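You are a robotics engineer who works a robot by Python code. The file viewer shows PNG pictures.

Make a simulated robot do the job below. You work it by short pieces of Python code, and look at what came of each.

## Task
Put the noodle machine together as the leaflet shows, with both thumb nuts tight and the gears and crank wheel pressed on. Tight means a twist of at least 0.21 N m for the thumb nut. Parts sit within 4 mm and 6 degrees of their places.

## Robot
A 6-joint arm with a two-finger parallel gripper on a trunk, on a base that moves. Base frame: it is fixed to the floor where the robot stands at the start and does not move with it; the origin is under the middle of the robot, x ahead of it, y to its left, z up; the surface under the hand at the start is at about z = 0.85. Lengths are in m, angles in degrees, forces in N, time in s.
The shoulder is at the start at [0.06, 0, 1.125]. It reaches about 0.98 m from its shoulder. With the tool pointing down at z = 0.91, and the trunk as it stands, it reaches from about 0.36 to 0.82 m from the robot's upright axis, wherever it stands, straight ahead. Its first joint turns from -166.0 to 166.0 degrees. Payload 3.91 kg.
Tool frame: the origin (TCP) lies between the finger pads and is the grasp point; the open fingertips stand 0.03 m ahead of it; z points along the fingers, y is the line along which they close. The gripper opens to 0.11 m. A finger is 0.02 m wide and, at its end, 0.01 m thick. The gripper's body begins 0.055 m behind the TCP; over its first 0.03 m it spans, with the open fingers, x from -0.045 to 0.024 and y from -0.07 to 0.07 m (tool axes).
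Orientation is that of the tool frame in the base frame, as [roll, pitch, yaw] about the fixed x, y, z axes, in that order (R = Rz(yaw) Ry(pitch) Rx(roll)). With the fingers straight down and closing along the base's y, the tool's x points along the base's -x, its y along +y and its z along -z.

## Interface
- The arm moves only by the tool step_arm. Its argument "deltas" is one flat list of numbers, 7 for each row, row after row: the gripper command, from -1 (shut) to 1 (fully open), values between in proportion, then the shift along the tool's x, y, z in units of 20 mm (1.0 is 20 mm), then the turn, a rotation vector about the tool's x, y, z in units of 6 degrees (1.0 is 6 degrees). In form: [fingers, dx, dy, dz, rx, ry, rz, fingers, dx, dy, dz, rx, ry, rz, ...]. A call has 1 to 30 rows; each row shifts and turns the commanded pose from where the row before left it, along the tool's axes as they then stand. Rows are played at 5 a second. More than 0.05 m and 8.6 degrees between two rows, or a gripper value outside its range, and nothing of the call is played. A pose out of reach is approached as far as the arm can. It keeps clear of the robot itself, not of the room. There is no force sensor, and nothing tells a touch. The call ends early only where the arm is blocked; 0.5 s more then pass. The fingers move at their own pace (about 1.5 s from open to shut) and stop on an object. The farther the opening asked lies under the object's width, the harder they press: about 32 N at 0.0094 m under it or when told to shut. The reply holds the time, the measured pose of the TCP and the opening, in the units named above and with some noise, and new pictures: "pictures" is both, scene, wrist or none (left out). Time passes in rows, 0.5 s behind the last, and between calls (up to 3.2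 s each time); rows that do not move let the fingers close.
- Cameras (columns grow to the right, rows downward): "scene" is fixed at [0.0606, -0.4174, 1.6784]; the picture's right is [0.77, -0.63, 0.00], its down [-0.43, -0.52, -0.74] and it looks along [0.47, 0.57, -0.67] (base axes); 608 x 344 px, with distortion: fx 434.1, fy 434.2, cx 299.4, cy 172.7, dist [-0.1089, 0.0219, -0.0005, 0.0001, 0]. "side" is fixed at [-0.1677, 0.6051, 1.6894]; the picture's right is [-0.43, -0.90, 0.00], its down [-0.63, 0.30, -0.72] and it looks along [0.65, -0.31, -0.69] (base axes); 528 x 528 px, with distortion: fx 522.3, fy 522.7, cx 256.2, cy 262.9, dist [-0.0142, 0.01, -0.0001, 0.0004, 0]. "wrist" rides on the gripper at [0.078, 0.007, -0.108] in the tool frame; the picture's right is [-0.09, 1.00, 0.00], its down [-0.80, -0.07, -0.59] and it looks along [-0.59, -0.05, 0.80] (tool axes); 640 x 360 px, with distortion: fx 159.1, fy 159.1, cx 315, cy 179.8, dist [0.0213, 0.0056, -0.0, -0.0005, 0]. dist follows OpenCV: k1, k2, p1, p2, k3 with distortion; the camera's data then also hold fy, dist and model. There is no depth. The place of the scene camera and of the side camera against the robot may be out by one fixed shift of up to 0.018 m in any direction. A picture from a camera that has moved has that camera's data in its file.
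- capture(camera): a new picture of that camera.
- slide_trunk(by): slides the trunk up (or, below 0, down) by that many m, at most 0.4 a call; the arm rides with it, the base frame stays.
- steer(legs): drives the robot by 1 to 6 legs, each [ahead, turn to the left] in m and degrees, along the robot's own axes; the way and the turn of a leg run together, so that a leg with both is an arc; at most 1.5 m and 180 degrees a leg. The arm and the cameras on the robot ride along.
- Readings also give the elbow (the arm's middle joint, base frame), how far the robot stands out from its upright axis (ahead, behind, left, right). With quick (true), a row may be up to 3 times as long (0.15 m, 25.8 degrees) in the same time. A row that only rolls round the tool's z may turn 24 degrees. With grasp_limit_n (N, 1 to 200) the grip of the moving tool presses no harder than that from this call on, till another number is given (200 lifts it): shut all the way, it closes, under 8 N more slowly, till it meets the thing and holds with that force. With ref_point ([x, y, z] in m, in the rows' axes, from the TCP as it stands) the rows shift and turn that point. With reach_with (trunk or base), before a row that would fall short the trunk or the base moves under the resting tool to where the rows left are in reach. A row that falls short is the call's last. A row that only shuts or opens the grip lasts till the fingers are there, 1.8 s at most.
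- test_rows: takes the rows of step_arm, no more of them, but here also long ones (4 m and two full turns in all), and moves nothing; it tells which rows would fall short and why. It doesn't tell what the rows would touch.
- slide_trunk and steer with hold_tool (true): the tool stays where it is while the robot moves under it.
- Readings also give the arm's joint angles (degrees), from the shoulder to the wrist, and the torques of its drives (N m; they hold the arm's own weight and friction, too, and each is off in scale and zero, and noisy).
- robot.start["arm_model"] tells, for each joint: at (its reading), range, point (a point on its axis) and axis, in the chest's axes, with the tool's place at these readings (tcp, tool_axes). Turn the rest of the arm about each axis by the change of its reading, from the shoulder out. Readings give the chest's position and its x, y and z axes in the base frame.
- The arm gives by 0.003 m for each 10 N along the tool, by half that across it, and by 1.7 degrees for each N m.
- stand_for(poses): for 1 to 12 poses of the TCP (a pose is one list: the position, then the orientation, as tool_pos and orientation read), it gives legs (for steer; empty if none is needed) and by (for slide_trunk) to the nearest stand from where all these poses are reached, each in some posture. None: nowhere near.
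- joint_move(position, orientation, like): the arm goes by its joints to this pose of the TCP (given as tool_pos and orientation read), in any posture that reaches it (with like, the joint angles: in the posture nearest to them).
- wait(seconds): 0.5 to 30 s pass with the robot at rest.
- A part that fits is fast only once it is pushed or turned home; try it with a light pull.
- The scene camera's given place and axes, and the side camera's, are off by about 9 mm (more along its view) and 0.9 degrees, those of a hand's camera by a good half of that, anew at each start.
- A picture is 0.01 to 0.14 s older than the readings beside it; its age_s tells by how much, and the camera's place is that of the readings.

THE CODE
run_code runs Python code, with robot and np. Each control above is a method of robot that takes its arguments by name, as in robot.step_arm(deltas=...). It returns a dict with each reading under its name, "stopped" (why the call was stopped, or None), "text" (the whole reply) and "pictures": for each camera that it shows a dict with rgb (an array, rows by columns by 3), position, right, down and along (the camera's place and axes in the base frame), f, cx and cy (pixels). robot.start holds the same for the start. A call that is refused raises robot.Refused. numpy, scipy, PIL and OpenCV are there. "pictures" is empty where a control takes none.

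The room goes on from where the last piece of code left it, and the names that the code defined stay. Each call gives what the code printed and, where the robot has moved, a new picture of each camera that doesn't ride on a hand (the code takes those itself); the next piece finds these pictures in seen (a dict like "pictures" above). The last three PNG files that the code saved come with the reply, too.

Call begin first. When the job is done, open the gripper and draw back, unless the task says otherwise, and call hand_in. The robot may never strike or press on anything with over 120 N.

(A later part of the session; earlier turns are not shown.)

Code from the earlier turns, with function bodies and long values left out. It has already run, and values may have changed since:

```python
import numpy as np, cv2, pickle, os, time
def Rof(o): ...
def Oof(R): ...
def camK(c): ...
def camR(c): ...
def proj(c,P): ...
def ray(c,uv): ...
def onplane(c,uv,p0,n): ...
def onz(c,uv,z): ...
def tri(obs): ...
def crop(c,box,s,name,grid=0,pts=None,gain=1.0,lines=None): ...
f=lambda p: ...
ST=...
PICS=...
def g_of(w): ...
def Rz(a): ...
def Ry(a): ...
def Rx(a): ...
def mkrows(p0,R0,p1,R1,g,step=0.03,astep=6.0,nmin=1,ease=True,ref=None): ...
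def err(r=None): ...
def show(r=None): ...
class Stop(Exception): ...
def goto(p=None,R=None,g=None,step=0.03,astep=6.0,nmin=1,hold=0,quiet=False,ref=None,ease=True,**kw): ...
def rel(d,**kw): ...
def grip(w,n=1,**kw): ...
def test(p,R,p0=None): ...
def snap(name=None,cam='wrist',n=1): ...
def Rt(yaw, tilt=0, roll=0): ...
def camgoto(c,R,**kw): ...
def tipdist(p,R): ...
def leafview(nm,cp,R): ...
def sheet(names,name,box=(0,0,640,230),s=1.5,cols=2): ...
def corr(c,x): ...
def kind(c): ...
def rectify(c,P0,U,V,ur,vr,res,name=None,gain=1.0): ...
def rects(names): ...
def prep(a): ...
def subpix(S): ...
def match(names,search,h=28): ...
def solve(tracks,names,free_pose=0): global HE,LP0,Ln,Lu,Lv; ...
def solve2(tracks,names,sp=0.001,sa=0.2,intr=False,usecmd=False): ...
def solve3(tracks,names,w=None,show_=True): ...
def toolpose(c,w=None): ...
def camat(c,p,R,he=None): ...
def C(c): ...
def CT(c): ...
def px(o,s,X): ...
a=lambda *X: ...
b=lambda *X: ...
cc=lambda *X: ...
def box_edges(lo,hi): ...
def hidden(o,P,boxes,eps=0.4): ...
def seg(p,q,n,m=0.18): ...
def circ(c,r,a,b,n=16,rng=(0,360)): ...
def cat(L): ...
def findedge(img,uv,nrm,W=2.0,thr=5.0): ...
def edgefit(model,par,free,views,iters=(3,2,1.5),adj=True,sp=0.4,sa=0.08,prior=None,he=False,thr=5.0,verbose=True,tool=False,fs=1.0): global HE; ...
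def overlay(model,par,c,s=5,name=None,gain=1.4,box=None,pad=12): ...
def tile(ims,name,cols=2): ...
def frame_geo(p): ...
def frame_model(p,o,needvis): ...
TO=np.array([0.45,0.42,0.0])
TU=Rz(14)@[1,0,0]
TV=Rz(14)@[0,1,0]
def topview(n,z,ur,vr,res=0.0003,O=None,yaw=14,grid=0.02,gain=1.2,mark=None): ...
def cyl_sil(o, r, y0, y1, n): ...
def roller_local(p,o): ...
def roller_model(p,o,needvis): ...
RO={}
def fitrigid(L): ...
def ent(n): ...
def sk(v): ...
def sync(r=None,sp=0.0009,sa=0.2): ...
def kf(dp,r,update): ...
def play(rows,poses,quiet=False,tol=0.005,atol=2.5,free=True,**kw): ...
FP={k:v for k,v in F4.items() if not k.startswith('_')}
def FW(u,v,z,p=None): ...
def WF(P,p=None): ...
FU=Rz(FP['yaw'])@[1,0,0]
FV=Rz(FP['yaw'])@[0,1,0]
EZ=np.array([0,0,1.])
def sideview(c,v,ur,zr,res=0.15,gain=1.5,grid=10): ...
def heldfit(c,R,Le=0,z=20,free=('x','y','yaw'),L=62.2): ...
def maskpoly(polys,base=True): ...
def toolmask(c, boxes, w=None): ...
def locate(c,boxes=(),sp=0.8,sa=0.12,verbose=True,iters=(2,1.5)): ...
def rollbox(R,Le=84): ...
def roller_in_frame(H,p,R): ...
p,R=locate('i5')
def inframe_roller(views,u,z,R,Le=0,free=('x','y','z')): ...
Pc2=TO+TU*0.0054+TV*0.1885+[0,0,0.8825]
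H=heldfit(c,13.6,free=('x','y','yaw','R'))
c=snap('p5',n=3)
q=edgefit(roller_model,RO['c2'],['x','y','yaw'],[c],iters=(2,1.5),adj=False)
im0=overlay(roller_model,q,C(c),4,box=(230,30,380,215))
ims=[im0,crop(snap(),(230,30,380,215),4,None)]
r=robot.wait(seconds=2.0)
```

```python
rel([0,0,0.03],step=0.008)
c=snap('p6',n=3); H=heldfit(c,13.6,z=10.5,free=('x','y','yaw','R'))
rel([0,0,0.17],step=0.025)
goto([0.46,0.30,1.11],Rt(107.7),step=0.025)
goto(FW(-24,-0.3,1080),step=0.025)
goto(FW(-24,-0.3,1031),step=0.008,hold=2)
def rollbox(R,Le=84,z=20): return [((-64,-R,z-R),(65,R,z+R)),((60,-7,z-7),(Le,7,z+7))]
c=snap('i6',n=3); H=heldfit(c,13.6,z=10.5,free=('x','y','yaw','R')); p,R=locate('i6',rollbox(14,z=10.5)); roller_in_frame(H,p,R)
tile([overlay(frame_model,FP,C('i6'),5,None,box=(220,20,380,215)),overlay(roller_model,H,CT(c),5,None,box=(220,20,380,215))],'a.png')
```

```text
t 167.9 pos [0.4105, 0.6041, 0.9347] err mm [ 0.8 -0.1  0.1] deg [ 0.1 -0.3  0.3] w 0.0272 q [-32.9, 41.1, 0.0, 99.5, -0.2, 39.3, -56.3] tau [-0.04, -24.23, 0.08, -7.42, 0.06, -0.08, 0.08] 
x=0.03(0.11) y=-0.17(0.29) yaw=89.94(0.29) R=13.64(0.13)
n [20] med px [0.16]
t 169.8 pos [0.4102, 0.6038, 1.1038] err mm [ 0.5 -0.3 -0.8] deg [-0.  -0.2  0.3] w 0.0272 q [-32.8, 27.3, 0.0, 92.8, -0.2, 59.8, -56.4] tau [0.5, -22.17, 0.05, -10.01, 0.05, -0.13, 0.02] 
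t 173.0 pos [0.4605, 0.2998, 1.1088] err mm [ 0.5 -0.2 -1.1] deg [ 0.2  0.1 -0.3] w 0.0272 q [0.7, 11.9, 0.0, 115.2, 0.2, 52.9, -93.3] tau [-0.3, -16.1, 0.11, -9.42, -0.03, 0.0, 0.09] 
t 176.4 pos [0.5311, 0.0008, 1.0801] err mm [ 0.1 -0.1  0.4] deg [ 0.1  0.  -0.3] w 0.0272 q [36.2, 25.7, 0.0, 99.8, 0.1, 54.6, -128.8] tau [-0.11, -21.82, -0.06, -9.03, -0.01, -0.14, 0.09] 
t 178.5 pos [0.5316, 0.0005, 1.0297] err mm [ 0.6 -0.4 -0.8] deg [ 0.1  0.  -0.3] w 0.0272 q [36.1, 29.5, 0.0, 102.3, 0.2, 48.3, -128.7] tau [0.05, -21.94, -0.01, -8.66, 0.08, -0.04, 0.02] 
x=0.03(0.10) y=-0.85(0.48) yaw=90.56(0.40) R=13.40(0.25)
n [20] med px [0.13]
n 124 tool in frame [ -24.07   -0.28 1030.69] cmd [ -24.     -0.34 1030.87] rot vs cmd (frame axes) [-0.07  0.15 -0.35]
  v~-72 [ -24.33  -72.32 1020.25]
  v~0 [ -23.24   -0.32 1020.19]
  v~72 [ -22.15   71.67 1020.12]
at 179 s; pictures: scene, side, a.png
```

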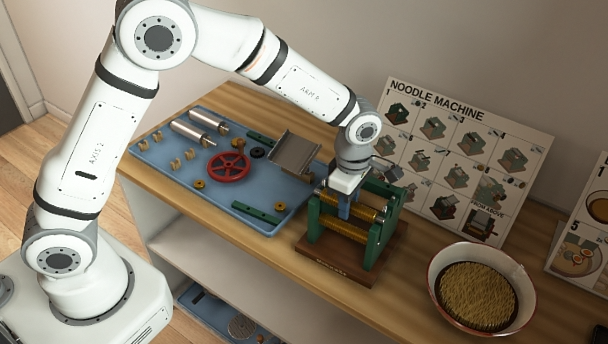

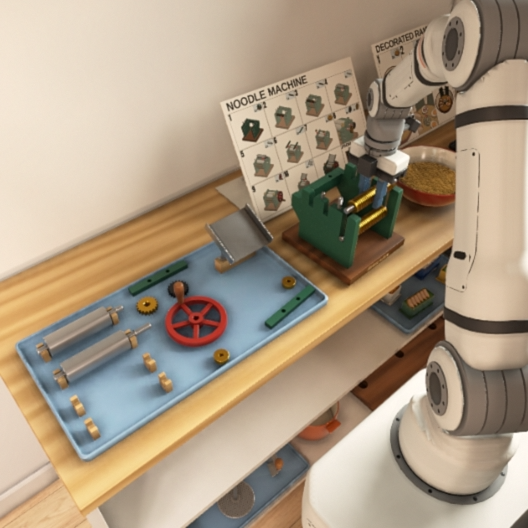

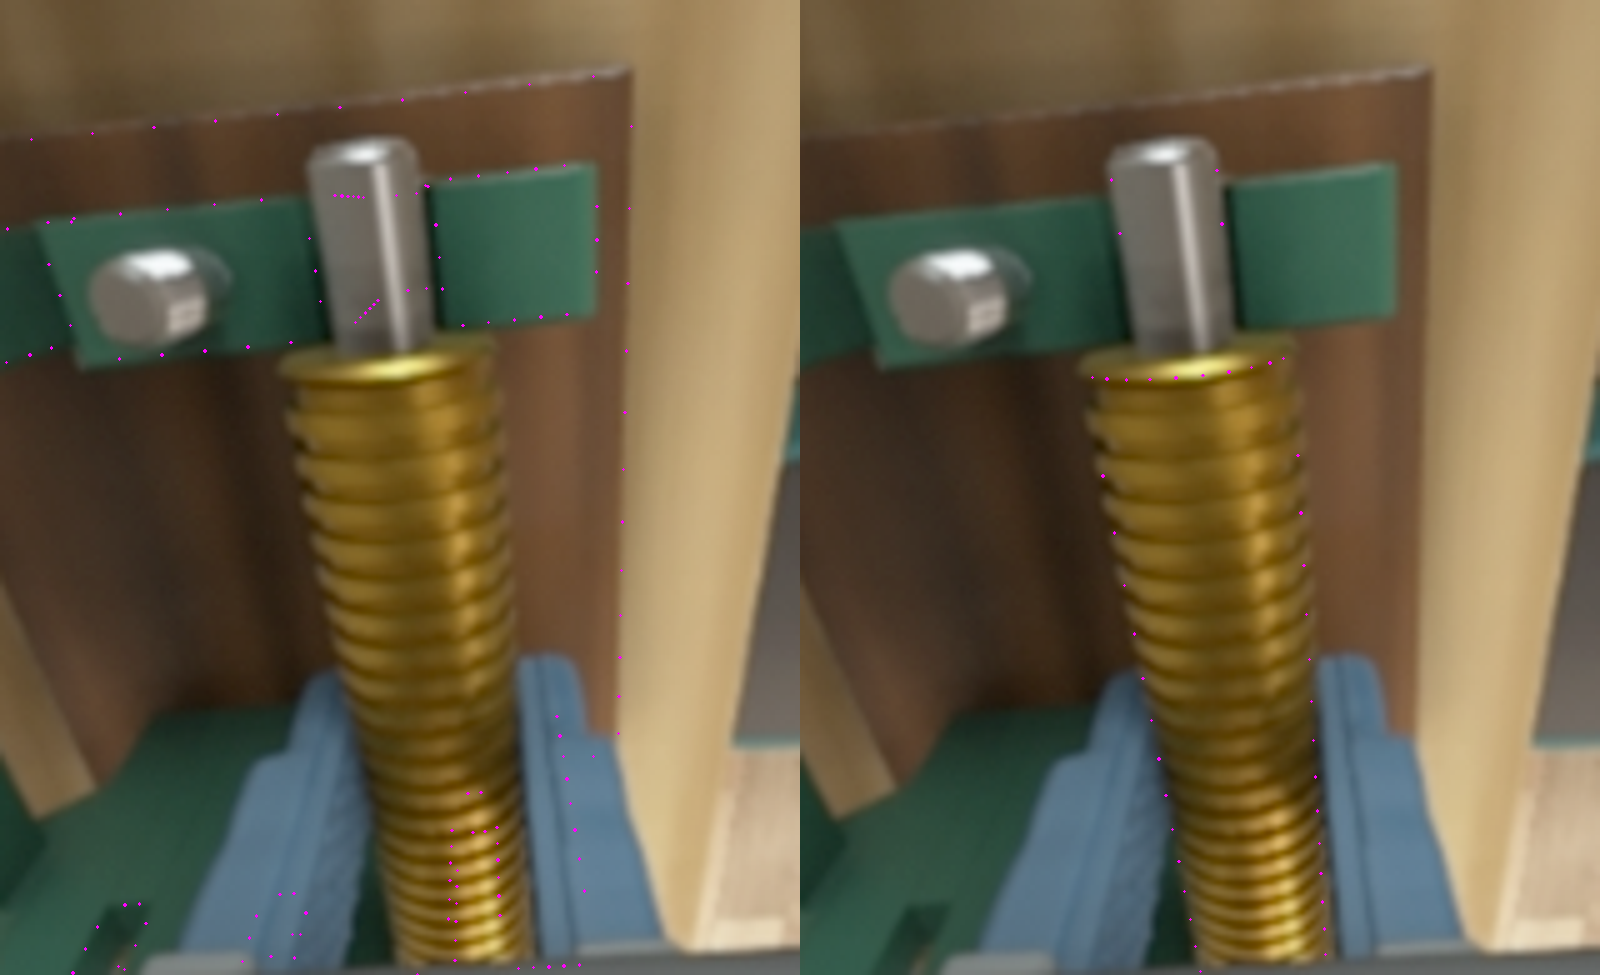

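```python
goto(ST['p']+FU*0.0003+FV*0.0003,Rz(0.2)@ST['R'],free=False)
for z in (1017,1000,988,985,984):
    goto(np.r_[ST['p'][:2],z/1000],step=0.004,free=False,tol=0.004)
c=snap('i7',n=2)
grip(0.042,free=False)
c=snap('i8',n=2)
rel([0,0,0.12],step=0.02,hold=1)
c=snap('i9',n=3); p,R=locate('i9')
tile([crop(PICS[n],(230,30,380,215),4,None) for n in ('i7','i8','i9')],'a.png',3)
```

```text
t 179.2 pos [0.5324, 0.0016, 1.0298] err mm [ 1.2  0.4 -0.7] deg [0.  0.1 0. ] w 0.0272 q [36.0, 29.6, 0.0, 102.1, 0.1, 48.4, -129.1] tau [0.43, -22.16, -0.13, -8.83, 0.11, -0.1, -0.01] 
t 181.1 pos [0.5313, 0.0017, 1.0183] err mm [0.1 0.5 1.3] deg [ 0.   0.2 -0.2] w 0.0272 q [36.0, 30.6, 0.0, 102.8, 0.1, 46.6, -129.0] tau [-0.03, -22.3, -0.09, -7.94, -0.08, 0.02, 0.03] 
t 182.8 pos [0.5321, 0.0016, 0.9997] err mm [ 0.9  0.4 -0.3] deg [ 0.1  0.1 -0.3] w 0.0272 q [36.1, 32.2, 0.0, 103.4, 0.3, 44.5, -129.1] tau [0.81, -22.33, -0.2, -7.41, -0.24, 0.04, -0.05] 
t 183.9 pos [0.5322, 0.0017, 0.9889] err mm [1.  0.5 0.9] deg [ 0.1  0.1 -0.3] w 0.0272 q [36.1, 33.3, 0.0, 103.8, 0.3, 43.0, -129.0] tau [0.8, -22.18, -0.11, -7.77, -0.2, 0.14, -0.04] 
t 184.5 pos [0.5313, 0.0032, 0.9866] err mm [0.1 2.  1.6] deg [ 0.1  0.1 -0.2] w 0.0272 q [36.0, 33.5, 0.0, 103.9, 0.2, 42.7, -129.0] tau [0.89, -22.22, 0.09, -7.6, -0.24, -0.01, -0.08] 
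t 184.9 pos [0.5311, 0.0007, 0.9856] err mm [-0.1 -0.5  1.6] deg [ 0.1  0.1 -0.3] w 0.0272 q [36.1, 33.6, 0.0, 103.9, 0.2, 42.6, -129.0] tau [1.36, -22.43, -0.04, -6.41, -0.22, 0.3, -0.03] 
t 186.4 pos [0.5301, 0.0013, 0.9837] err mm [-1.1  0.1 -0.3] deg [ 0.1  0.1 -0.3] w 0.0422 q [36.0, 33.7, 0.0, 103.9, 0.3, 42.6, -129.0] tau [0.26, -19.44, 0.02, -6.65, 0.01, -0.07, 0.07] 
t 188.2 pos [0.5319, 0.0025, 1.1034] err mm [ 0.6  1.2 -0.5] deg [ 0.1  0.1 -0.3] w 0.0422 q [36.1, 24.2, 0.0, 98.0, 0.2, 57.9, -128.9] tau [0.46, -17.5, -0.07, -7.82, 0.04, -0.02, 0.01] 
n 191 tool in frame [ -23.39    0.   1104.34] cmd [ -23.62    0.02 1104.26] rot vs cmd (frame axes) [ 0.05  0.1  -0.17]
at 188 s; pictures: scene, side, a.png
```

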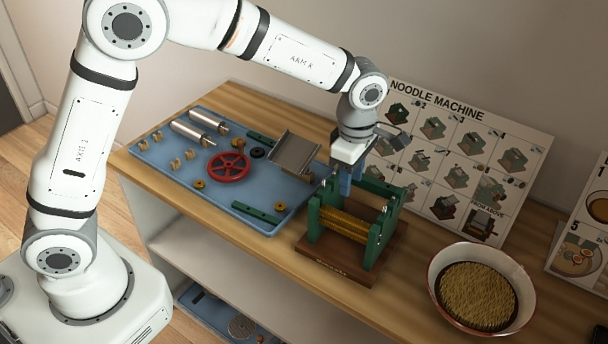

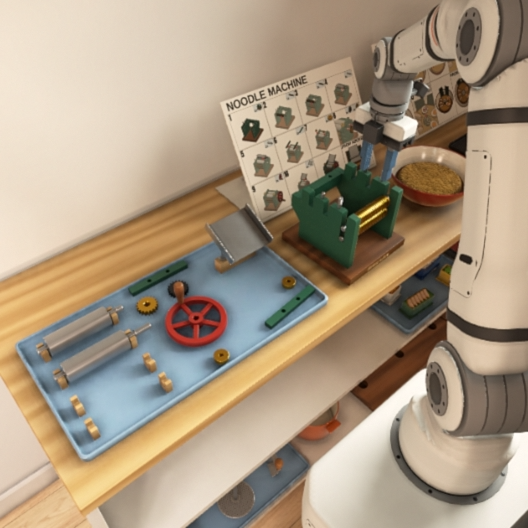

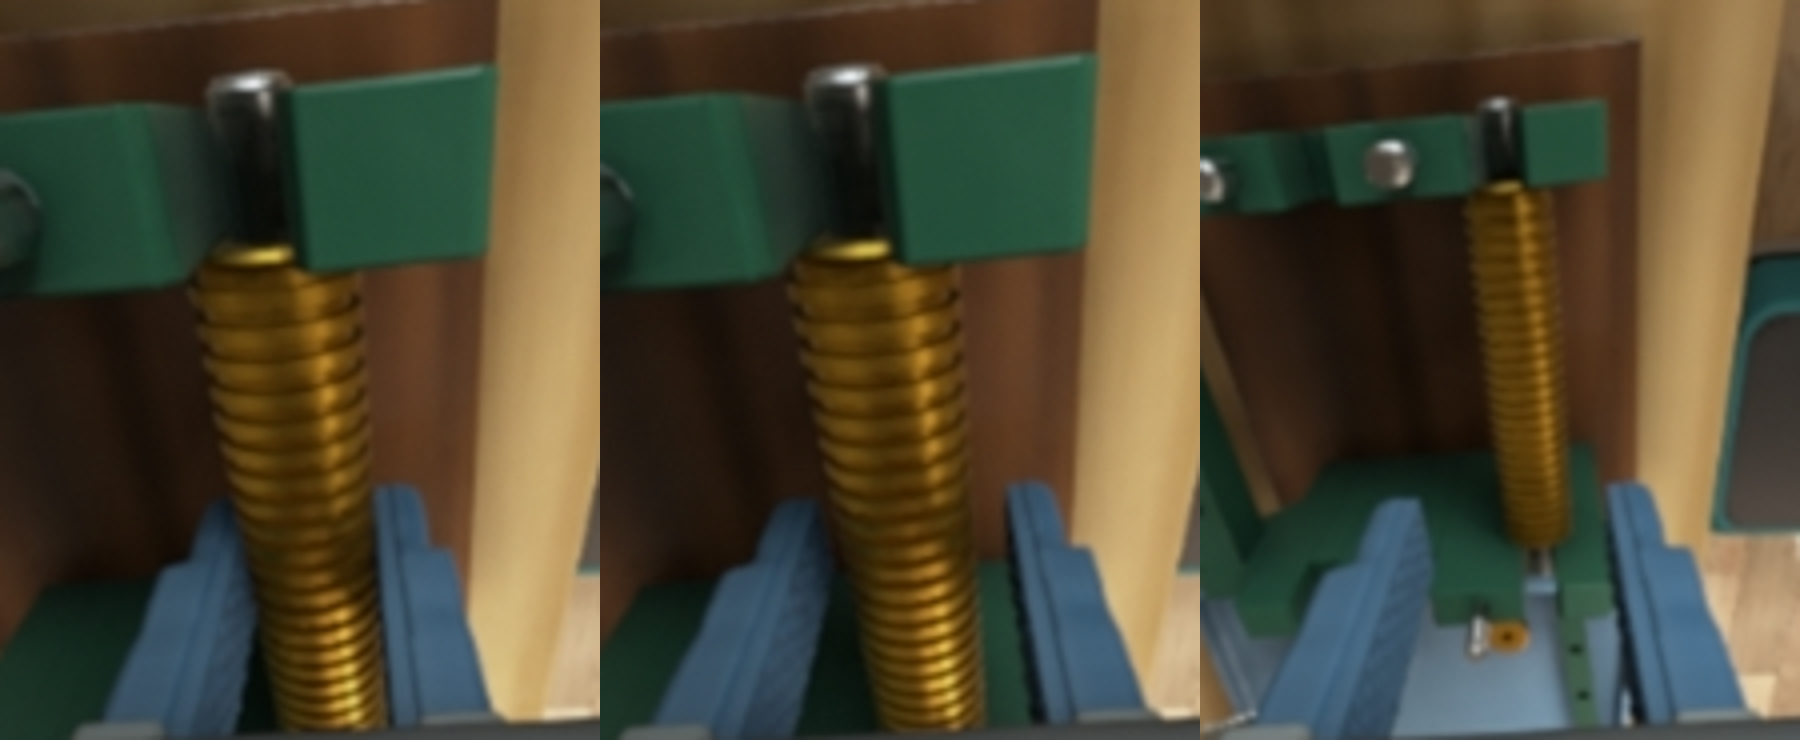

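```python
goto([0.48,0.30,1.11],Rt(104),step=0.04,g=g_of(0.056))
Pr1=TO+TU*0.0753+TV*0.1878+[0,0,0.8825]
goto(Pr1+[0,0,0.11],step=0.04)
goto(Pr1+[0,0,0.06],step=0.015,hold=1)
c=snap('p7',n=3); c['mask']=toolmask(c,[])
q=edgefit(roller_model,RO['r1'],['x','y','yaw'],[c],iters=(2,1.5),adj=False); print(Rz(-14)@(np.array([q['x'],q['y'],0])-TO*1000))
goto(Pr1+[0,0,0.010],step=0.008,hold=1)
grip(0.0,free=False); grip(0.0,2,free=False); robot.wait(seconds=1.0)
ims=[crop(snap(),(230,0,380,215),4,None)]
rel([0,0,0.008],step=0.002,hold=1,free=False); ims.append(crop(snap(),(230,0,380,215),4,None))
rel([0,0,0.008],step=0.003,hold=1,free=False)
r=robot.wait(seconds=2.0); show(r); ims.append(crop(snap(),(230,0,380,215),4,None))
tile(ims,'a.png',3)
```

```text
t 190.5 pos [0.4817, 0.2999, 1.1086] err mm [ 1.6 -0.1 -1.3] deg [-0.  -0.2  0.2] w 0.0562 q [1.2, 14.5, 0.0, 111.8, -0.2, 53.6, -90.2] tau [0.07, -14.4, -0.05, -7.13, 0.08, -0.1, 0.03] 
t 193.0 pos [0.4754, 0.6191, 0.9938] err mm [-1.9 -1.2  1.2] deg [-0.1 -0.2  0.2] w 0.0562 q [-29.3, 42.4, 0.0, 85.3, -0.1, 52.3, -59.7] tau [0.68, -23.19, 0.13, -6.97, 0.13, -0.12, 0.0] 
t 194.6 pos [0.4767, 0.62, 0.9429] err mm [-0.8 -0.4  0.3] deg [ 0.  -0.2  0.2] w 0.0562 q [-29.2, 46.7, 0.0, 86.1, -0.1, 47.1, -59.8] tau [0.0, -23.66, 0.05, -6.74, 0.04, -0.19, 0.08] 
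x=478.21(0.11) y=620.00(0.19) yaw=13.63(0.12)
n [55] med px [0.28]
[ 75.759  187.2325   0.    ]
t 196.8 pos [0.4772, 0.6197, 0.8932] err mm [-0.4 -0.7  0.6] deg [ 0.  -0.2  0.1] w 0.0562 q [-29.2, 51.4, 0.0, 86.1, -0.1, 42.4, -59.8] tau [0.05, -23.74, 0.12, -6.49, 0.02, -0.09, 0.02] 
t 198.0 pos [0.478, 0.6209, 0.8928] err mm [0.4 0.5 0.2] deg [ 0.1 -0.3  0.1] w 0.039 q [-29.2, 51.4, 0.0, 86.0, -0.2, 42.4, -59.8] tau [0.46, -24.86, 0.01, -5.77, 0.02, 0.46, 0.08] 
t 198.5 pos [0.478, 0.6209, 0.8928] err mm [0.4 0.5 0.2] deg [ 0.1 -0.3  0.1] w 0.039 q [-29.2, 51.4, 0.0, 86.0, -0.2, 42.4, -59.8] tau [0.74, -24.61, 0.02, -5.63, 0.11, 0.36, -0.08] 
t: 200.8
tool_pos: [0.4783, 0.6194, 0.8947]
orientation: [-179.9, -0.1, -75.8]
width: 0.039
joint angles: [-29.2, 51.1, 0.0, 86.2, -0.1, 42.6, -59.8]
joint torques: [-1.52, -31.48, 0.05, -8.47, 0.42, 0.67, 0.06]
elbow: [0.2769, 0.4228, 1.3474]
joints allow a turn about the tool's z of: [230.0, -110.
t 200.8 pos [0.4783, 0.6194, 0.8947] err mm [ 0.7 -1.  -5.9] deg [-0.1 -0.1  0.1] w 0.039 q [-29.2, 51.1, 0.0, 86.2, -0.1, 42.6, -59.8] tau [-1.52, -31.48, 0.05, -8.47, 0.42, 0.67, 0.06] 
Traceback (most recent call last):
  File "code33", line 11, in <module>
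    rel([0,0,0.008],step=0.002,hold=1,free=False); ims.append(crop(snap(),(230,0,380,215),4,None))
    ~~~^^^^^^^^^^^^^^^^^^^^^^^^^^^^^^^^^^^^^^^^^^
Stop: None
at 201 s; pictures: scene, side
```

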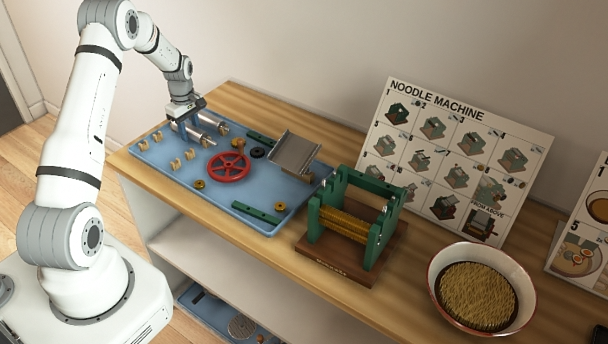

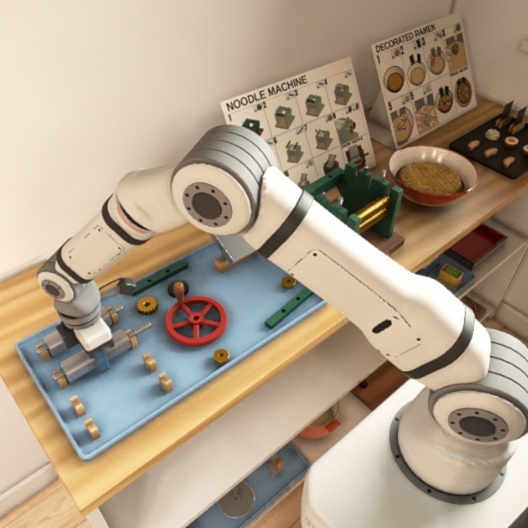

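```python
r=robot.wait(seconds=1.0); ST['last']=r; show(r); ims.append(crop(snap(),(230,0,380,215),4,None))
rel([0,0,0.008],step=0.002,hold=1,free=False,tol=0.012)
r=robot.wait(seconds=2.0); ST['last']=r; show(r); ims.append(crop(snap(),(230,0,380,215),4,None))
tile(ims,'a.png',3)
```

```text
t 201.8 pos [0.4783, 0.6194, 0.8947] err mm [ 0.7 -1.  -5.9] deg [-0.1 -0.1  0.1] w 0.039 q [-29.2, 51.1, 0.0, 86.2, -0.1, 42.6, -59.8] tau [-1.41, -31.23, 0.02, -8.31, 0.35, 0.64, 0.06] 
t 204.1 pos [0.4767, 0.6203, 0.9089] err mm [-0.9 -0.1  0.3] deg [ 0.  -0.2  0.1] w 0.039 q [-29.3, 49.7, 0.0, 86.3, -0.1, 43.9, -59.8] tau [0.11, -31.22, 0.22, -9.67, 0.02, -0.05, 0.05] 
t 206.1 pos [0.4768, 0.6204, 0.9085] err mm [-0.8  0.  -0.1] deg [ 0.  -0.1  0.1] w 0.039 q [-29.3, 49.7, 0.0, 86.3, -0.1, 43.9, -59.8] tau [0.14, -31.53, -0.01, -9.92, 0.05, -0.05, 0.02]
at 206 s; pictures: scene, side, a.png
```

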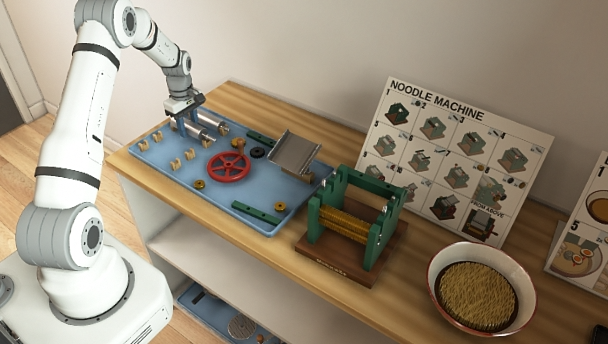

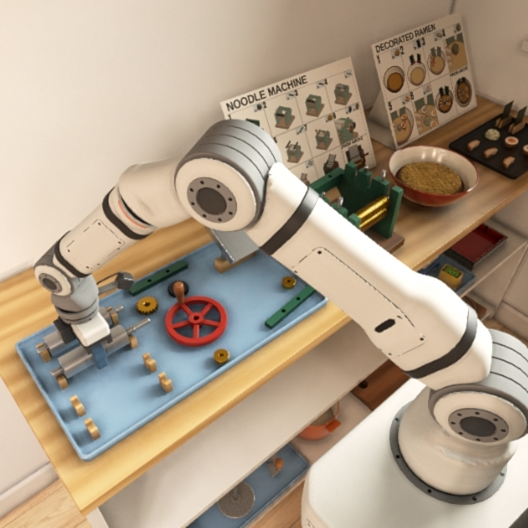

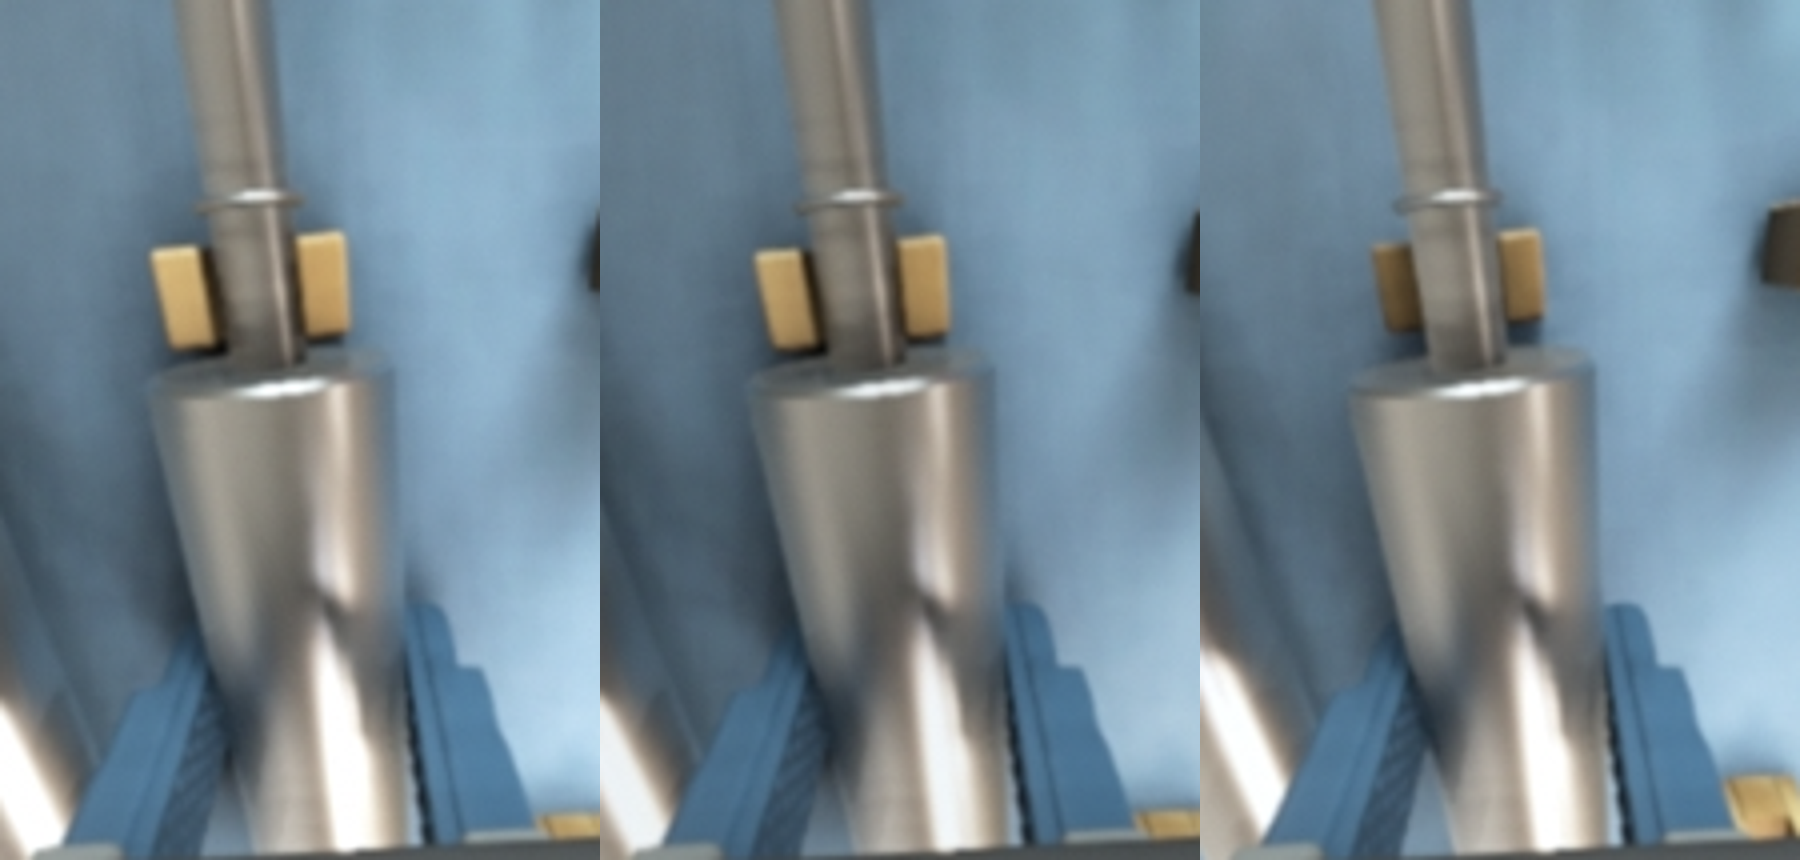

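```python
rel([0,0,0.03],step=0.008)
c=snap('p8',n=3)
def heldfit(c,R,Le=0,z=20,free=('x','y','yaw'),L=62.2,rs=5.5,re=5):
    c=dict(c); m=np.full((360,640),255,np.uint8); m[206:]=0; m[148:,:]=0; c['mask']=m
    p=dict(x=0,y=0,z=z,yaw=90,pit=0,R=R,L=L,rs=rs,Ls=81,re=re,Le=Le)
    return edgefit(roller_model,p,list(free),[c],iters=(2.5,1.5),tool=True,prior={'yaw':(90,0.15),'pit':(0,1)})
H=heldfit(c,20,Le=118.5,z=10.5,free=('x','y','yaw','z','re','rs','pit'))
im=overlay(roller_model,H,CT(c),5,None,box=(220,0,380,215))
rel([0,0,0.17],step=0.02)
goto([0.49,0.30,1.11],Rt(107.7),step=0.02)
goto(FW(26.7,0,1085),step=0.02)
goto(FW(26.7,0,1046),step=0.008,hold=2)
c=snap('j1',n=3); p,R=locate('j1',rollbox(20,120,z=10.5)); roller_in_frame(H,p,R)
tile([im,overlay(frame_model,FP,C('j1'),5,None,box=(220,0,380,215))],'a.png')
```

```text
t 207.4 pos [0.4776, 0.6193, 0.9383] err mm [ 0.  -1.  -0.2] deg [ 0.  -0.1  0.1] w 0.039 q [-29.2, 46.9, 0.0, 86.3, -0.1, 46.7, -59.9] tau [0.23, -30.55, -0.04, -10.57, 0.04, -0.07, 0.05] 
x=0.59(0.32) y=-0.26(0.19) yaw=90.10(0.12) z=10.51(1.04) re=5.93(0.12) rs=6.12(0.25) pit=-0.16(0.80)
n [24] med px [0.16]
t 209.7 pos [0.4774, 0.6197, 1.1091] err mm [-0.1 -0.6  0.5] deg [ 0.  -0.1  0.1] w 0.039 q [-29.2, 35.0, 0.0, 79.0, 0.0, 65.9, -59.9] tau [0.45, -28.67, 0.15, -12.23, 0.07, -0.07, 0.0] 
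t 213.8 pos [0.4902, 0.3008, 1.1102] err mm [0.2 0.7 0.2] deg [ 0.  -0.4 -0. ] w 0.039 q [1.5, 15.2, 0.0, 110.4, 0.0, 54.1, -94.2] tau [-0.21, -19.84, -0.06, -11.56, -0.1, 0.02, 0.12] 
t 217.6 pos [0.577, 0.0155, 1.0851] err mm [-1.9 -0.9  0.4] deg [ 0.1 -0.3  0. ] w 0.039 q [33.1, 30.0, 0.0, 91.6, 0.2, 58.2, -125.9] tau [-0.31, -27.11, -0.07, -11.36, -0.07, -0.22, 0.08] 
t 219.3 pos [0.5792, 0.0165, 1.0448] err mm [-0.  -0.  -0.8] deg [ 0.1 -0.2  0. ] w 0.039 q [33.0, 32.8, 0.0, 93.6, 0.2, 53.3, -125.9] tau [0.32, -27.56, 0.05, -11.27, 0.03, -0.12, 0.05] 
n 133 tool in frame [  25.68   -0.7  1045.29] cmd [  26.7    -0.01 1045.9 ] rot vs cmd (frame axes) [-0.04 -0.1   0.06]
  v~-72 [  26.    -73.3  1034.63]
  v~0 [  25.97   -1.3  1034.78]
  v~72 [  25.93   70.7  1034.92]
at 219 s; pictures: scene, side, a.png
```

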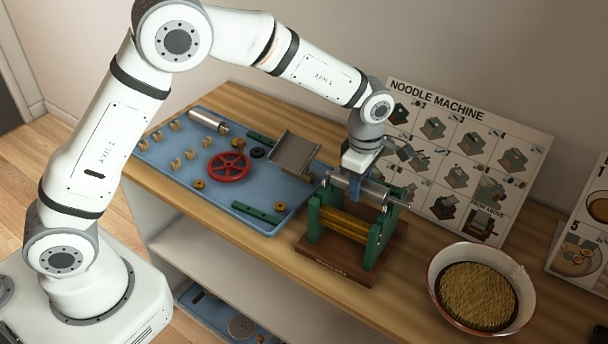

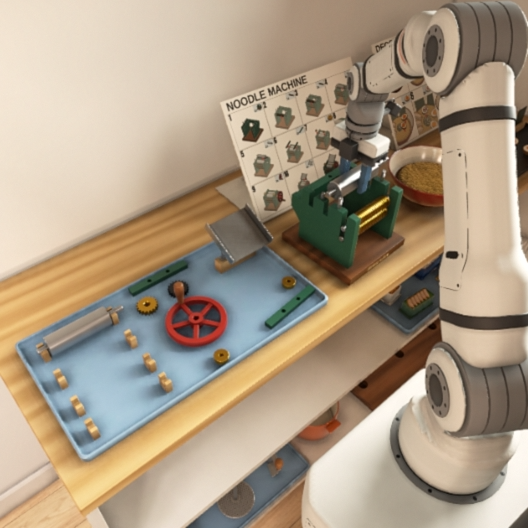

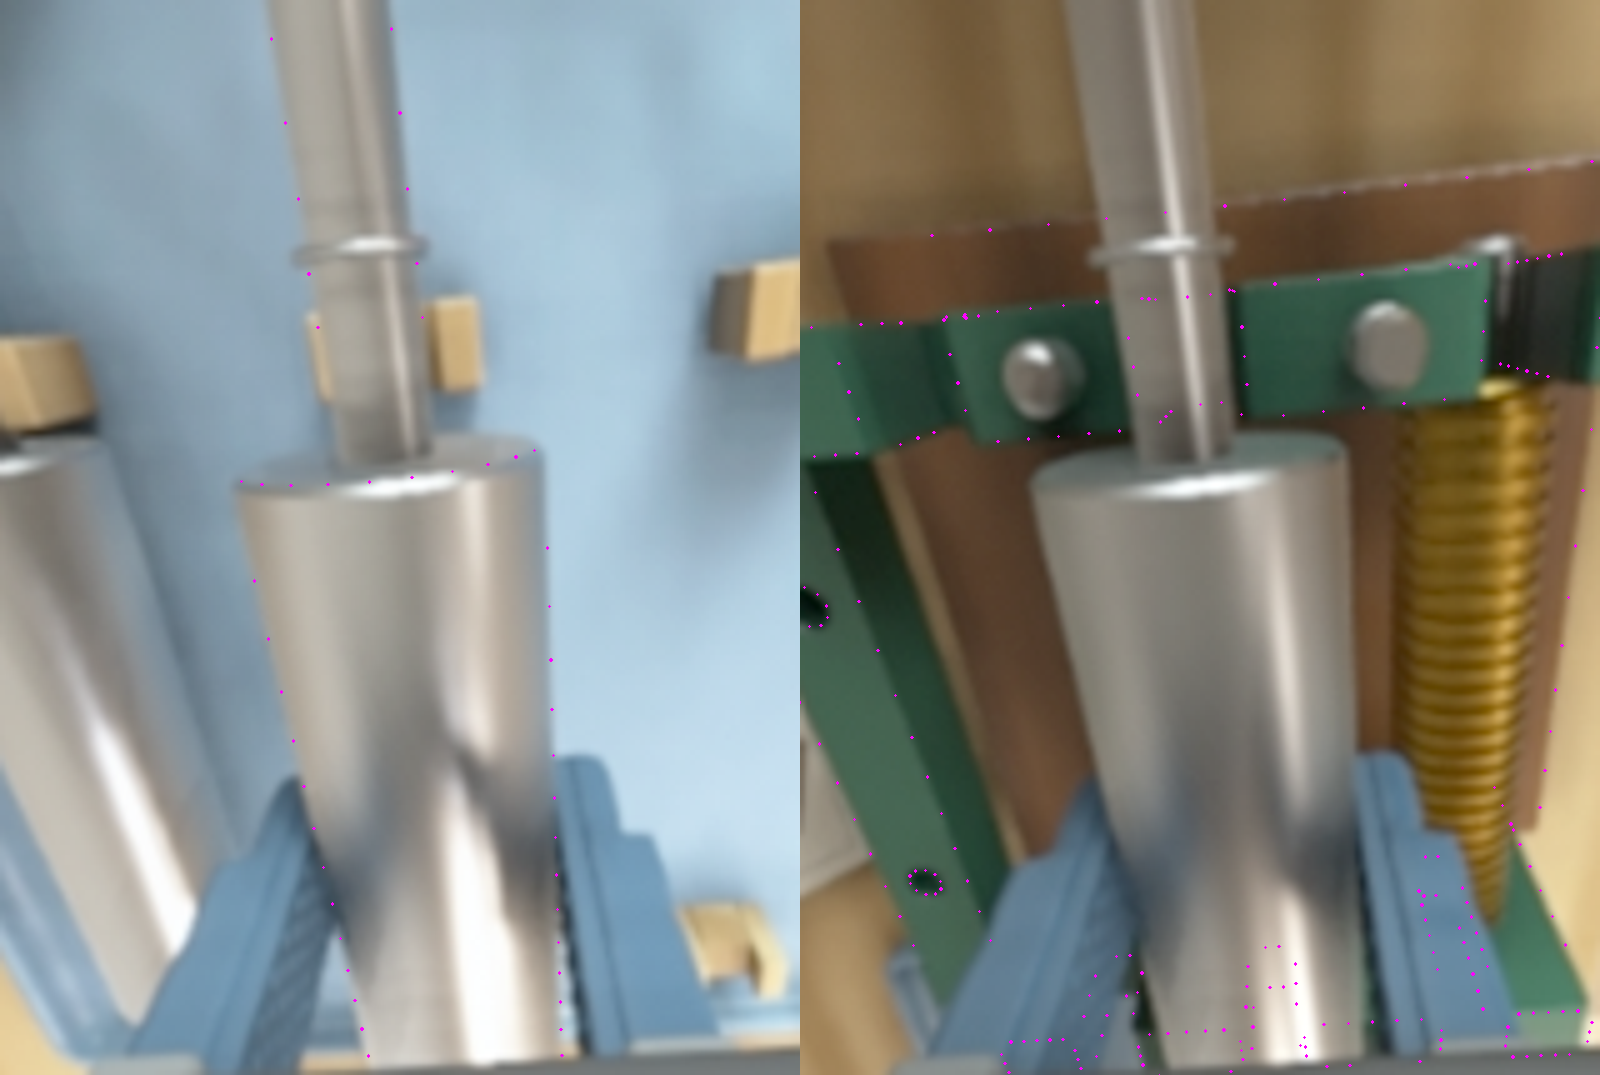

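```python
goto(ST['p']+FU*0.0005+FV*0.001-EZ*0.012,step=0.004,free=False)
c=snap('j2',n=3); p,R=locate('j2',rollbox(20,120,z=10.5)); roller_in_frame(H,p,R)
e=WF(p+R@np.array([H['x'],H['y'],H['z']])/1000)[:2]-[26.7,-0.2]; print(e); assert np.abs(e).max()<1.2
goto(ST['p']-0.7*(FU*e[0]+FV*e[1])/1000,free=False)
for z in (1022,1010,1000,997):
    goto(np.r_[ST['p'][:2],z/1000],step=0.003,free=False,tol=0.006)
c=snap('j3',n=2)
p,R=locate('j3',rollbox(20,120,z=10.5)); roller_in_frame(H,p,R)
crop(c,(200,0,400,215),5,'a.png');
```

```text
t 220.7 pos [0.5791, 0.0163, 1.0335] err mm [-0.3 -1.3 -0.1] deg [ 0.1 -0.2  0. ] w 0.039 q [32.9, 33.7, 0.0, 94.2, 0.2, 51.9, -125.7] tau [0.64, -28.21, -0.05, -10.93, -0.02, -0.18, 0.04] 
n 136 tool in frame [  26.8     0.79 1033.19] cmd [  27.2     0.99 1033.9 ] rot vs cmd (frame axes) [-0.04 -0.07  0.07]
  v~-72 [  27.12  -71.81 1022.54]
  v~0 [  27.08    0.19 1022.68]
  v~72 [  27.04   72.19 1022.83]
[0.3838 0.3897]
t 220.9 pos [0.5788, 0.016, 1.0338] err mm [-0.4 -1.3  0.2] deg [ 0.1 -0.2  0. ] w 0.039 q [32.9, 33.7, 0.0, 94.2, 0.2, 51.9, -125.7] tau [0.37, -27.76, -0.15, -11.09, 0.08, -0.08, 0.01] 
t 222.5 pos [0.5793, 0.0169, 1.022] err mm [ 0.1 -0.4  0. ] deg [ 0.1 -0.2  0. ] w 0.039 q [32.9, 34.5, 0.0, 94.7, 0.2, 50.5, -125.7] tau [0.0, -27.37, 0.13, -11.15, 0.02, -0.04, 0.09] 
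t 223.8 pos [0.5789, 0.017, 1.0105] err mm [-0.3 -0.3  0.5] deg [ 0.1 -0.2  0. ] w 0.039 q [32.9, 35.5, 0.0, 95.1, 0.2, 49.1, -125.8] tau [1.24, -27.56, -0.16, -9.92, 0.08, 0.32, 0.18] 
t 225.1 pos [0.5805, 0.0164, 1.0019] err mm [ 1.3 -0.9  1.9] deg [ 0.1 -0.2  0.1] w 0.039 q [32.9, 36.3, 0.0, 95.4, 0.2, 48.0, -125.9] tau [1.1, -27.6, 0.06, -9.8, -0.12, 0.21, 0.14] 
t 225.6 pos [0.5794, 0.0168, 0.9973] err mm [ 0.2 -0.5  0.3] deg [ 0.1 -0.2  0.1] w 0.039 q [32.9, 36.6, 0.0, 95.5, 0.2, 47.7, -125.8] tau [1.24, -28.37, 0.05, -9.71, -0.06, 0.08, 0.17] 
n 121 tool in frame [ 26.32   0.48 996.97] cmd [ 26.93   0.72 997.35] rot vs cmd (frame axes) [-0.11 -0.24  0.07]
  v~-72 [ 26.67 -72.13 986.42]
  v~0 [ 26.63  -0.13 986.47]
  v~72 [ 26.59  71.87 986.52]
at 226 s; pictures: scene, side, a.png
```

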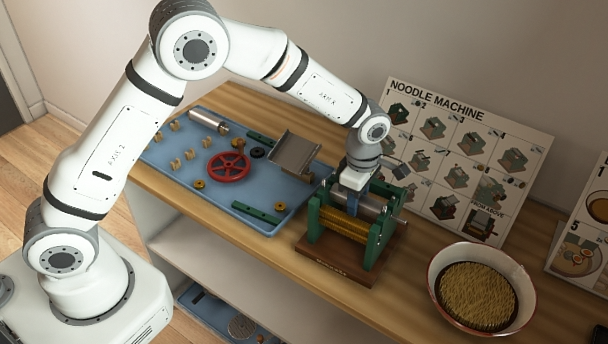

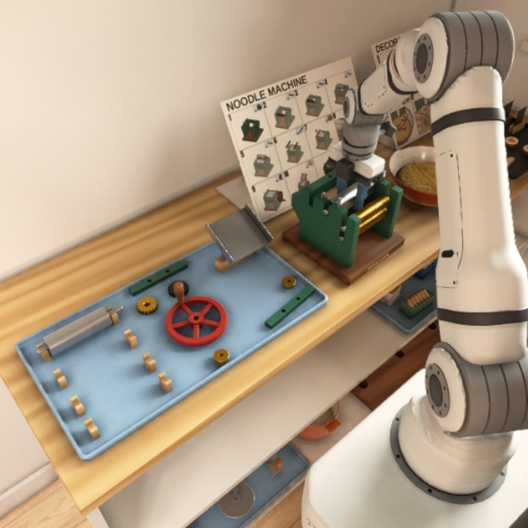

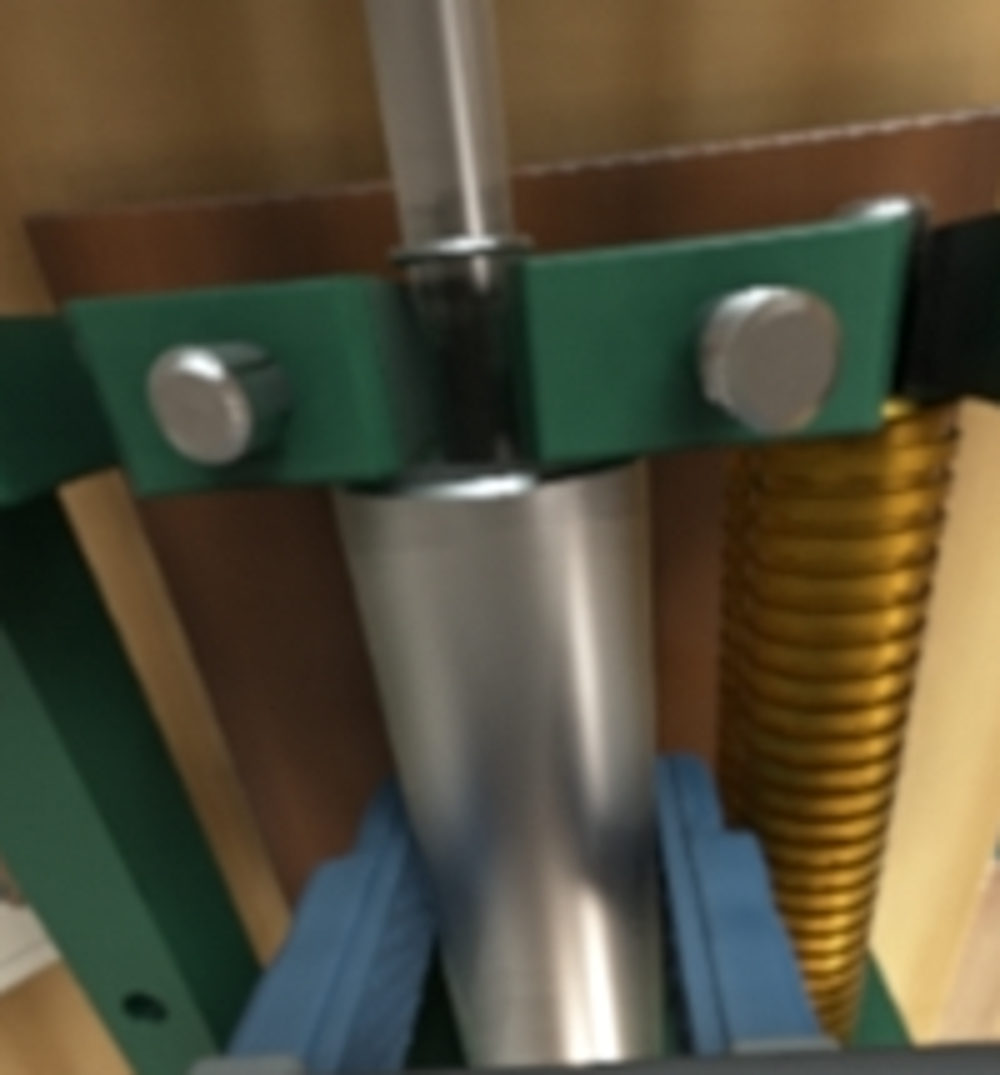

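```python
rel([0,0,-0.001],free=False)
grip(0.046,free=False,tol=0.008)
rel([0,0,0.11],step=0.012,hold=1)
c=snap('j4',n=3); p,R=locate('j4')
im0=crop(c,(230,0,380,215),4,None)
goto([0.50,0.30,1.11],Rt(104),step=0.04,g=g_of(0.056))
Pr2=TO+TU*0.1506+TV*0.1876+[0,0,0.8825]
goto(Pr2+[0,0,0.11],Rt(104.1),step=0.04)
goto(Pr2+[0,0,0.06],step=0.015,hold=1)
c=snap('p9',n=3); c['mask']=toolmask(c,[])
q=edgefit(roller_model,RO['r2'],['x','y','yaw'],[c],iters=(2,1.5),adj=False); print(Rz(-14)@(np.array([q['x'],q['y'],0])-TO*1000))
goto(Pr2+[0,0,0.013],step=0.008,hold=1)
grip(0.0,free=False); grip(0.0,2,free=False); robot.wait(seconds=1.0)
ims=[im0,crop(snap(),(230,0,380,215),4,None)]
rel([0,0,0.016],step=0.0015,hold=1,free=False,tol=0.012)
r=robot.wait(seconds=3.0); ST['last']=r; show(r); c=snap('p10',n=3); ims.append(crop(c,(230,0,380,215),4,None))
H=heldfit(c,20,Le=98.4,z=13.5,free=('x','y','yaw','z','pit'),rs=6,re=6)
tile(ims,'a.png',3)
```

```text
t 225.9 pos [0.5794, 0.0167, 0.9972] err mm [ 0.2 -0.6  1.2] deg [ 0.1 -0.3  0. ] w 0.039 q [32.9, 36.6, 0.0, 95.5, 0.2, 47.6, -125.9] tau [1.01, -26.86, 0.08, -9.57, -0.15, 0.22, 0.18] 
t 227.4 pos [0.5787, 0.0169, 0.9969] err mm [-0.5 -0.4  0.9] deg [ 0.1 -0.2  0. ] w 0.046 q [32.8, 36.8, 0.0, 95.5, 0.2, 47.5, -125.7] tau [0.21, -20.92, -0.05, -7.05, 0.02, -0.1, 0.09] 
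t 229.9 pos [0.5783, 0.0163, 1.1049] err mm [-0.8 -0.9 -1. ] deg [ 0.  -0.3  0. ] w 0.046 q [32.9, 28.9, 0.0, 90.0, 0.1, 60.8, -125.7] tau [0.08, -19.57, 0.12, -7.91, 0.05, 0.0, 0.05] 
n 184 tool in frame [  25.31    0.8  1106.7 ] cmd [  26.77    0.67 1106.23] rot vs cmd (frame axes) [-0.1  -0.16  0.13]
t 232.1 pos [0.4994, 0.3001, 1.1092] err mm [-0.6  0.1 -0.7] deg [ 0.1  0.1 -0.2] w 0.0559 q [1.8, 16.8, 0.0, 108.3, 0.0, 55.0, -90.6] tau [0.7, -15.01, 0.03, -7.56, 0.08, 0.01, 0.05] 
t 234.8 pos [0.5495, 0.6392, 0.9938] err mm [-1.1  0.7  1.1] deg [ 0.   0.2 -0.3] w 0.0559 q [-26.0, 51.9, 0.0, 66.7, 0.2, 61.7, -62.9] tau [0.77, -25.89, 0.1, -7.61, 0.15, -0.14, -0.01] 
t 236.1 pos [0.5503, 0.639, 0.942] err mm [-0.4  0.5 -0.5] deg [ 0.1  0.2 -0.3] w 0.0559 q [-26.0, 55.7, 0.0, 67.6, 0.2, 56.8, -63.0] tau [0.3, -26.18, 0.25, -7.59, 0.04, -0.15, 0.04] 
x=551.34(0.11) y=637.99(0.17) yaw=14.33(0.10)
n [62] med px [0.22]
[151.0635 186.9968   0.    ]
t 237.8 pos [0.5504, 0.639, 0.8967] err mm [-0.3  0.5  1.1] deg [ 0.1  0.2 -0.3] w 0.0559 q [-26.0, 59.5, 0.0, 67.7, 0.2, 52.9, -62.9] tau [0.04, -27.29, 0.12, -7.17, 0.07, -0.19, 0.03] 
t 238.6 pos [0.5517, 0.6394, 0.8961] err mm [1.  0.9 0.5] deg [0.  0.2 0.2] w 0.0391 q [-26.0, 59.5, 0.0, 67.7, 0.2, 52.9, -63.3] tau [0.5, -26.92, 0.13, -6.62, -0.15, 0.36, 0.03] 
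t 239.1 pos [0.5517, 0.6394, 0.8961] err mm [1.  0.9 0.5] deg [0.  0.2 0.2] w 0.0391 q [-26.0, 59.5, 0.0, 67.7, 0.2, 52.8, -63.3] tau [0.61, -26.81, 0.03, -6.61, -0.14, 0.44, 0.02] 
t 243.6 pos [0.5502, 0.6388, 0.9133] err mm [-0.5  0.3  1.7] deg [-0.   0.3  0.2] w 0.0391 q [-26.0, 57.7, 0.0, 68.3, 0.3, 54.0, -63.4] tau [0.08, -34.51, 0.19, -11.3, 0.04, -0.01, 0.09] 
t 246.6 pos [0.5503, 0.6388, 0.9131] err mm [-0.4  0.3  1.5] deg [-0.   0.3  0.1] w 0.0391 q [-26.0, 57.7, 0.0, 68.3, 0.3, 54.1, -63.4] tau [0.06, -34.49, 0.23, -11.12, 0.01, -0.05, 0.06] 
x=-0.21(0.10) y=-0.37(0.18) yaw=90.08(0.12) z=13.60(1.01) pit=-1.65(0.48)
n [33] med px [0.14]
at 247 s; pictures: scene, side, a.png
```

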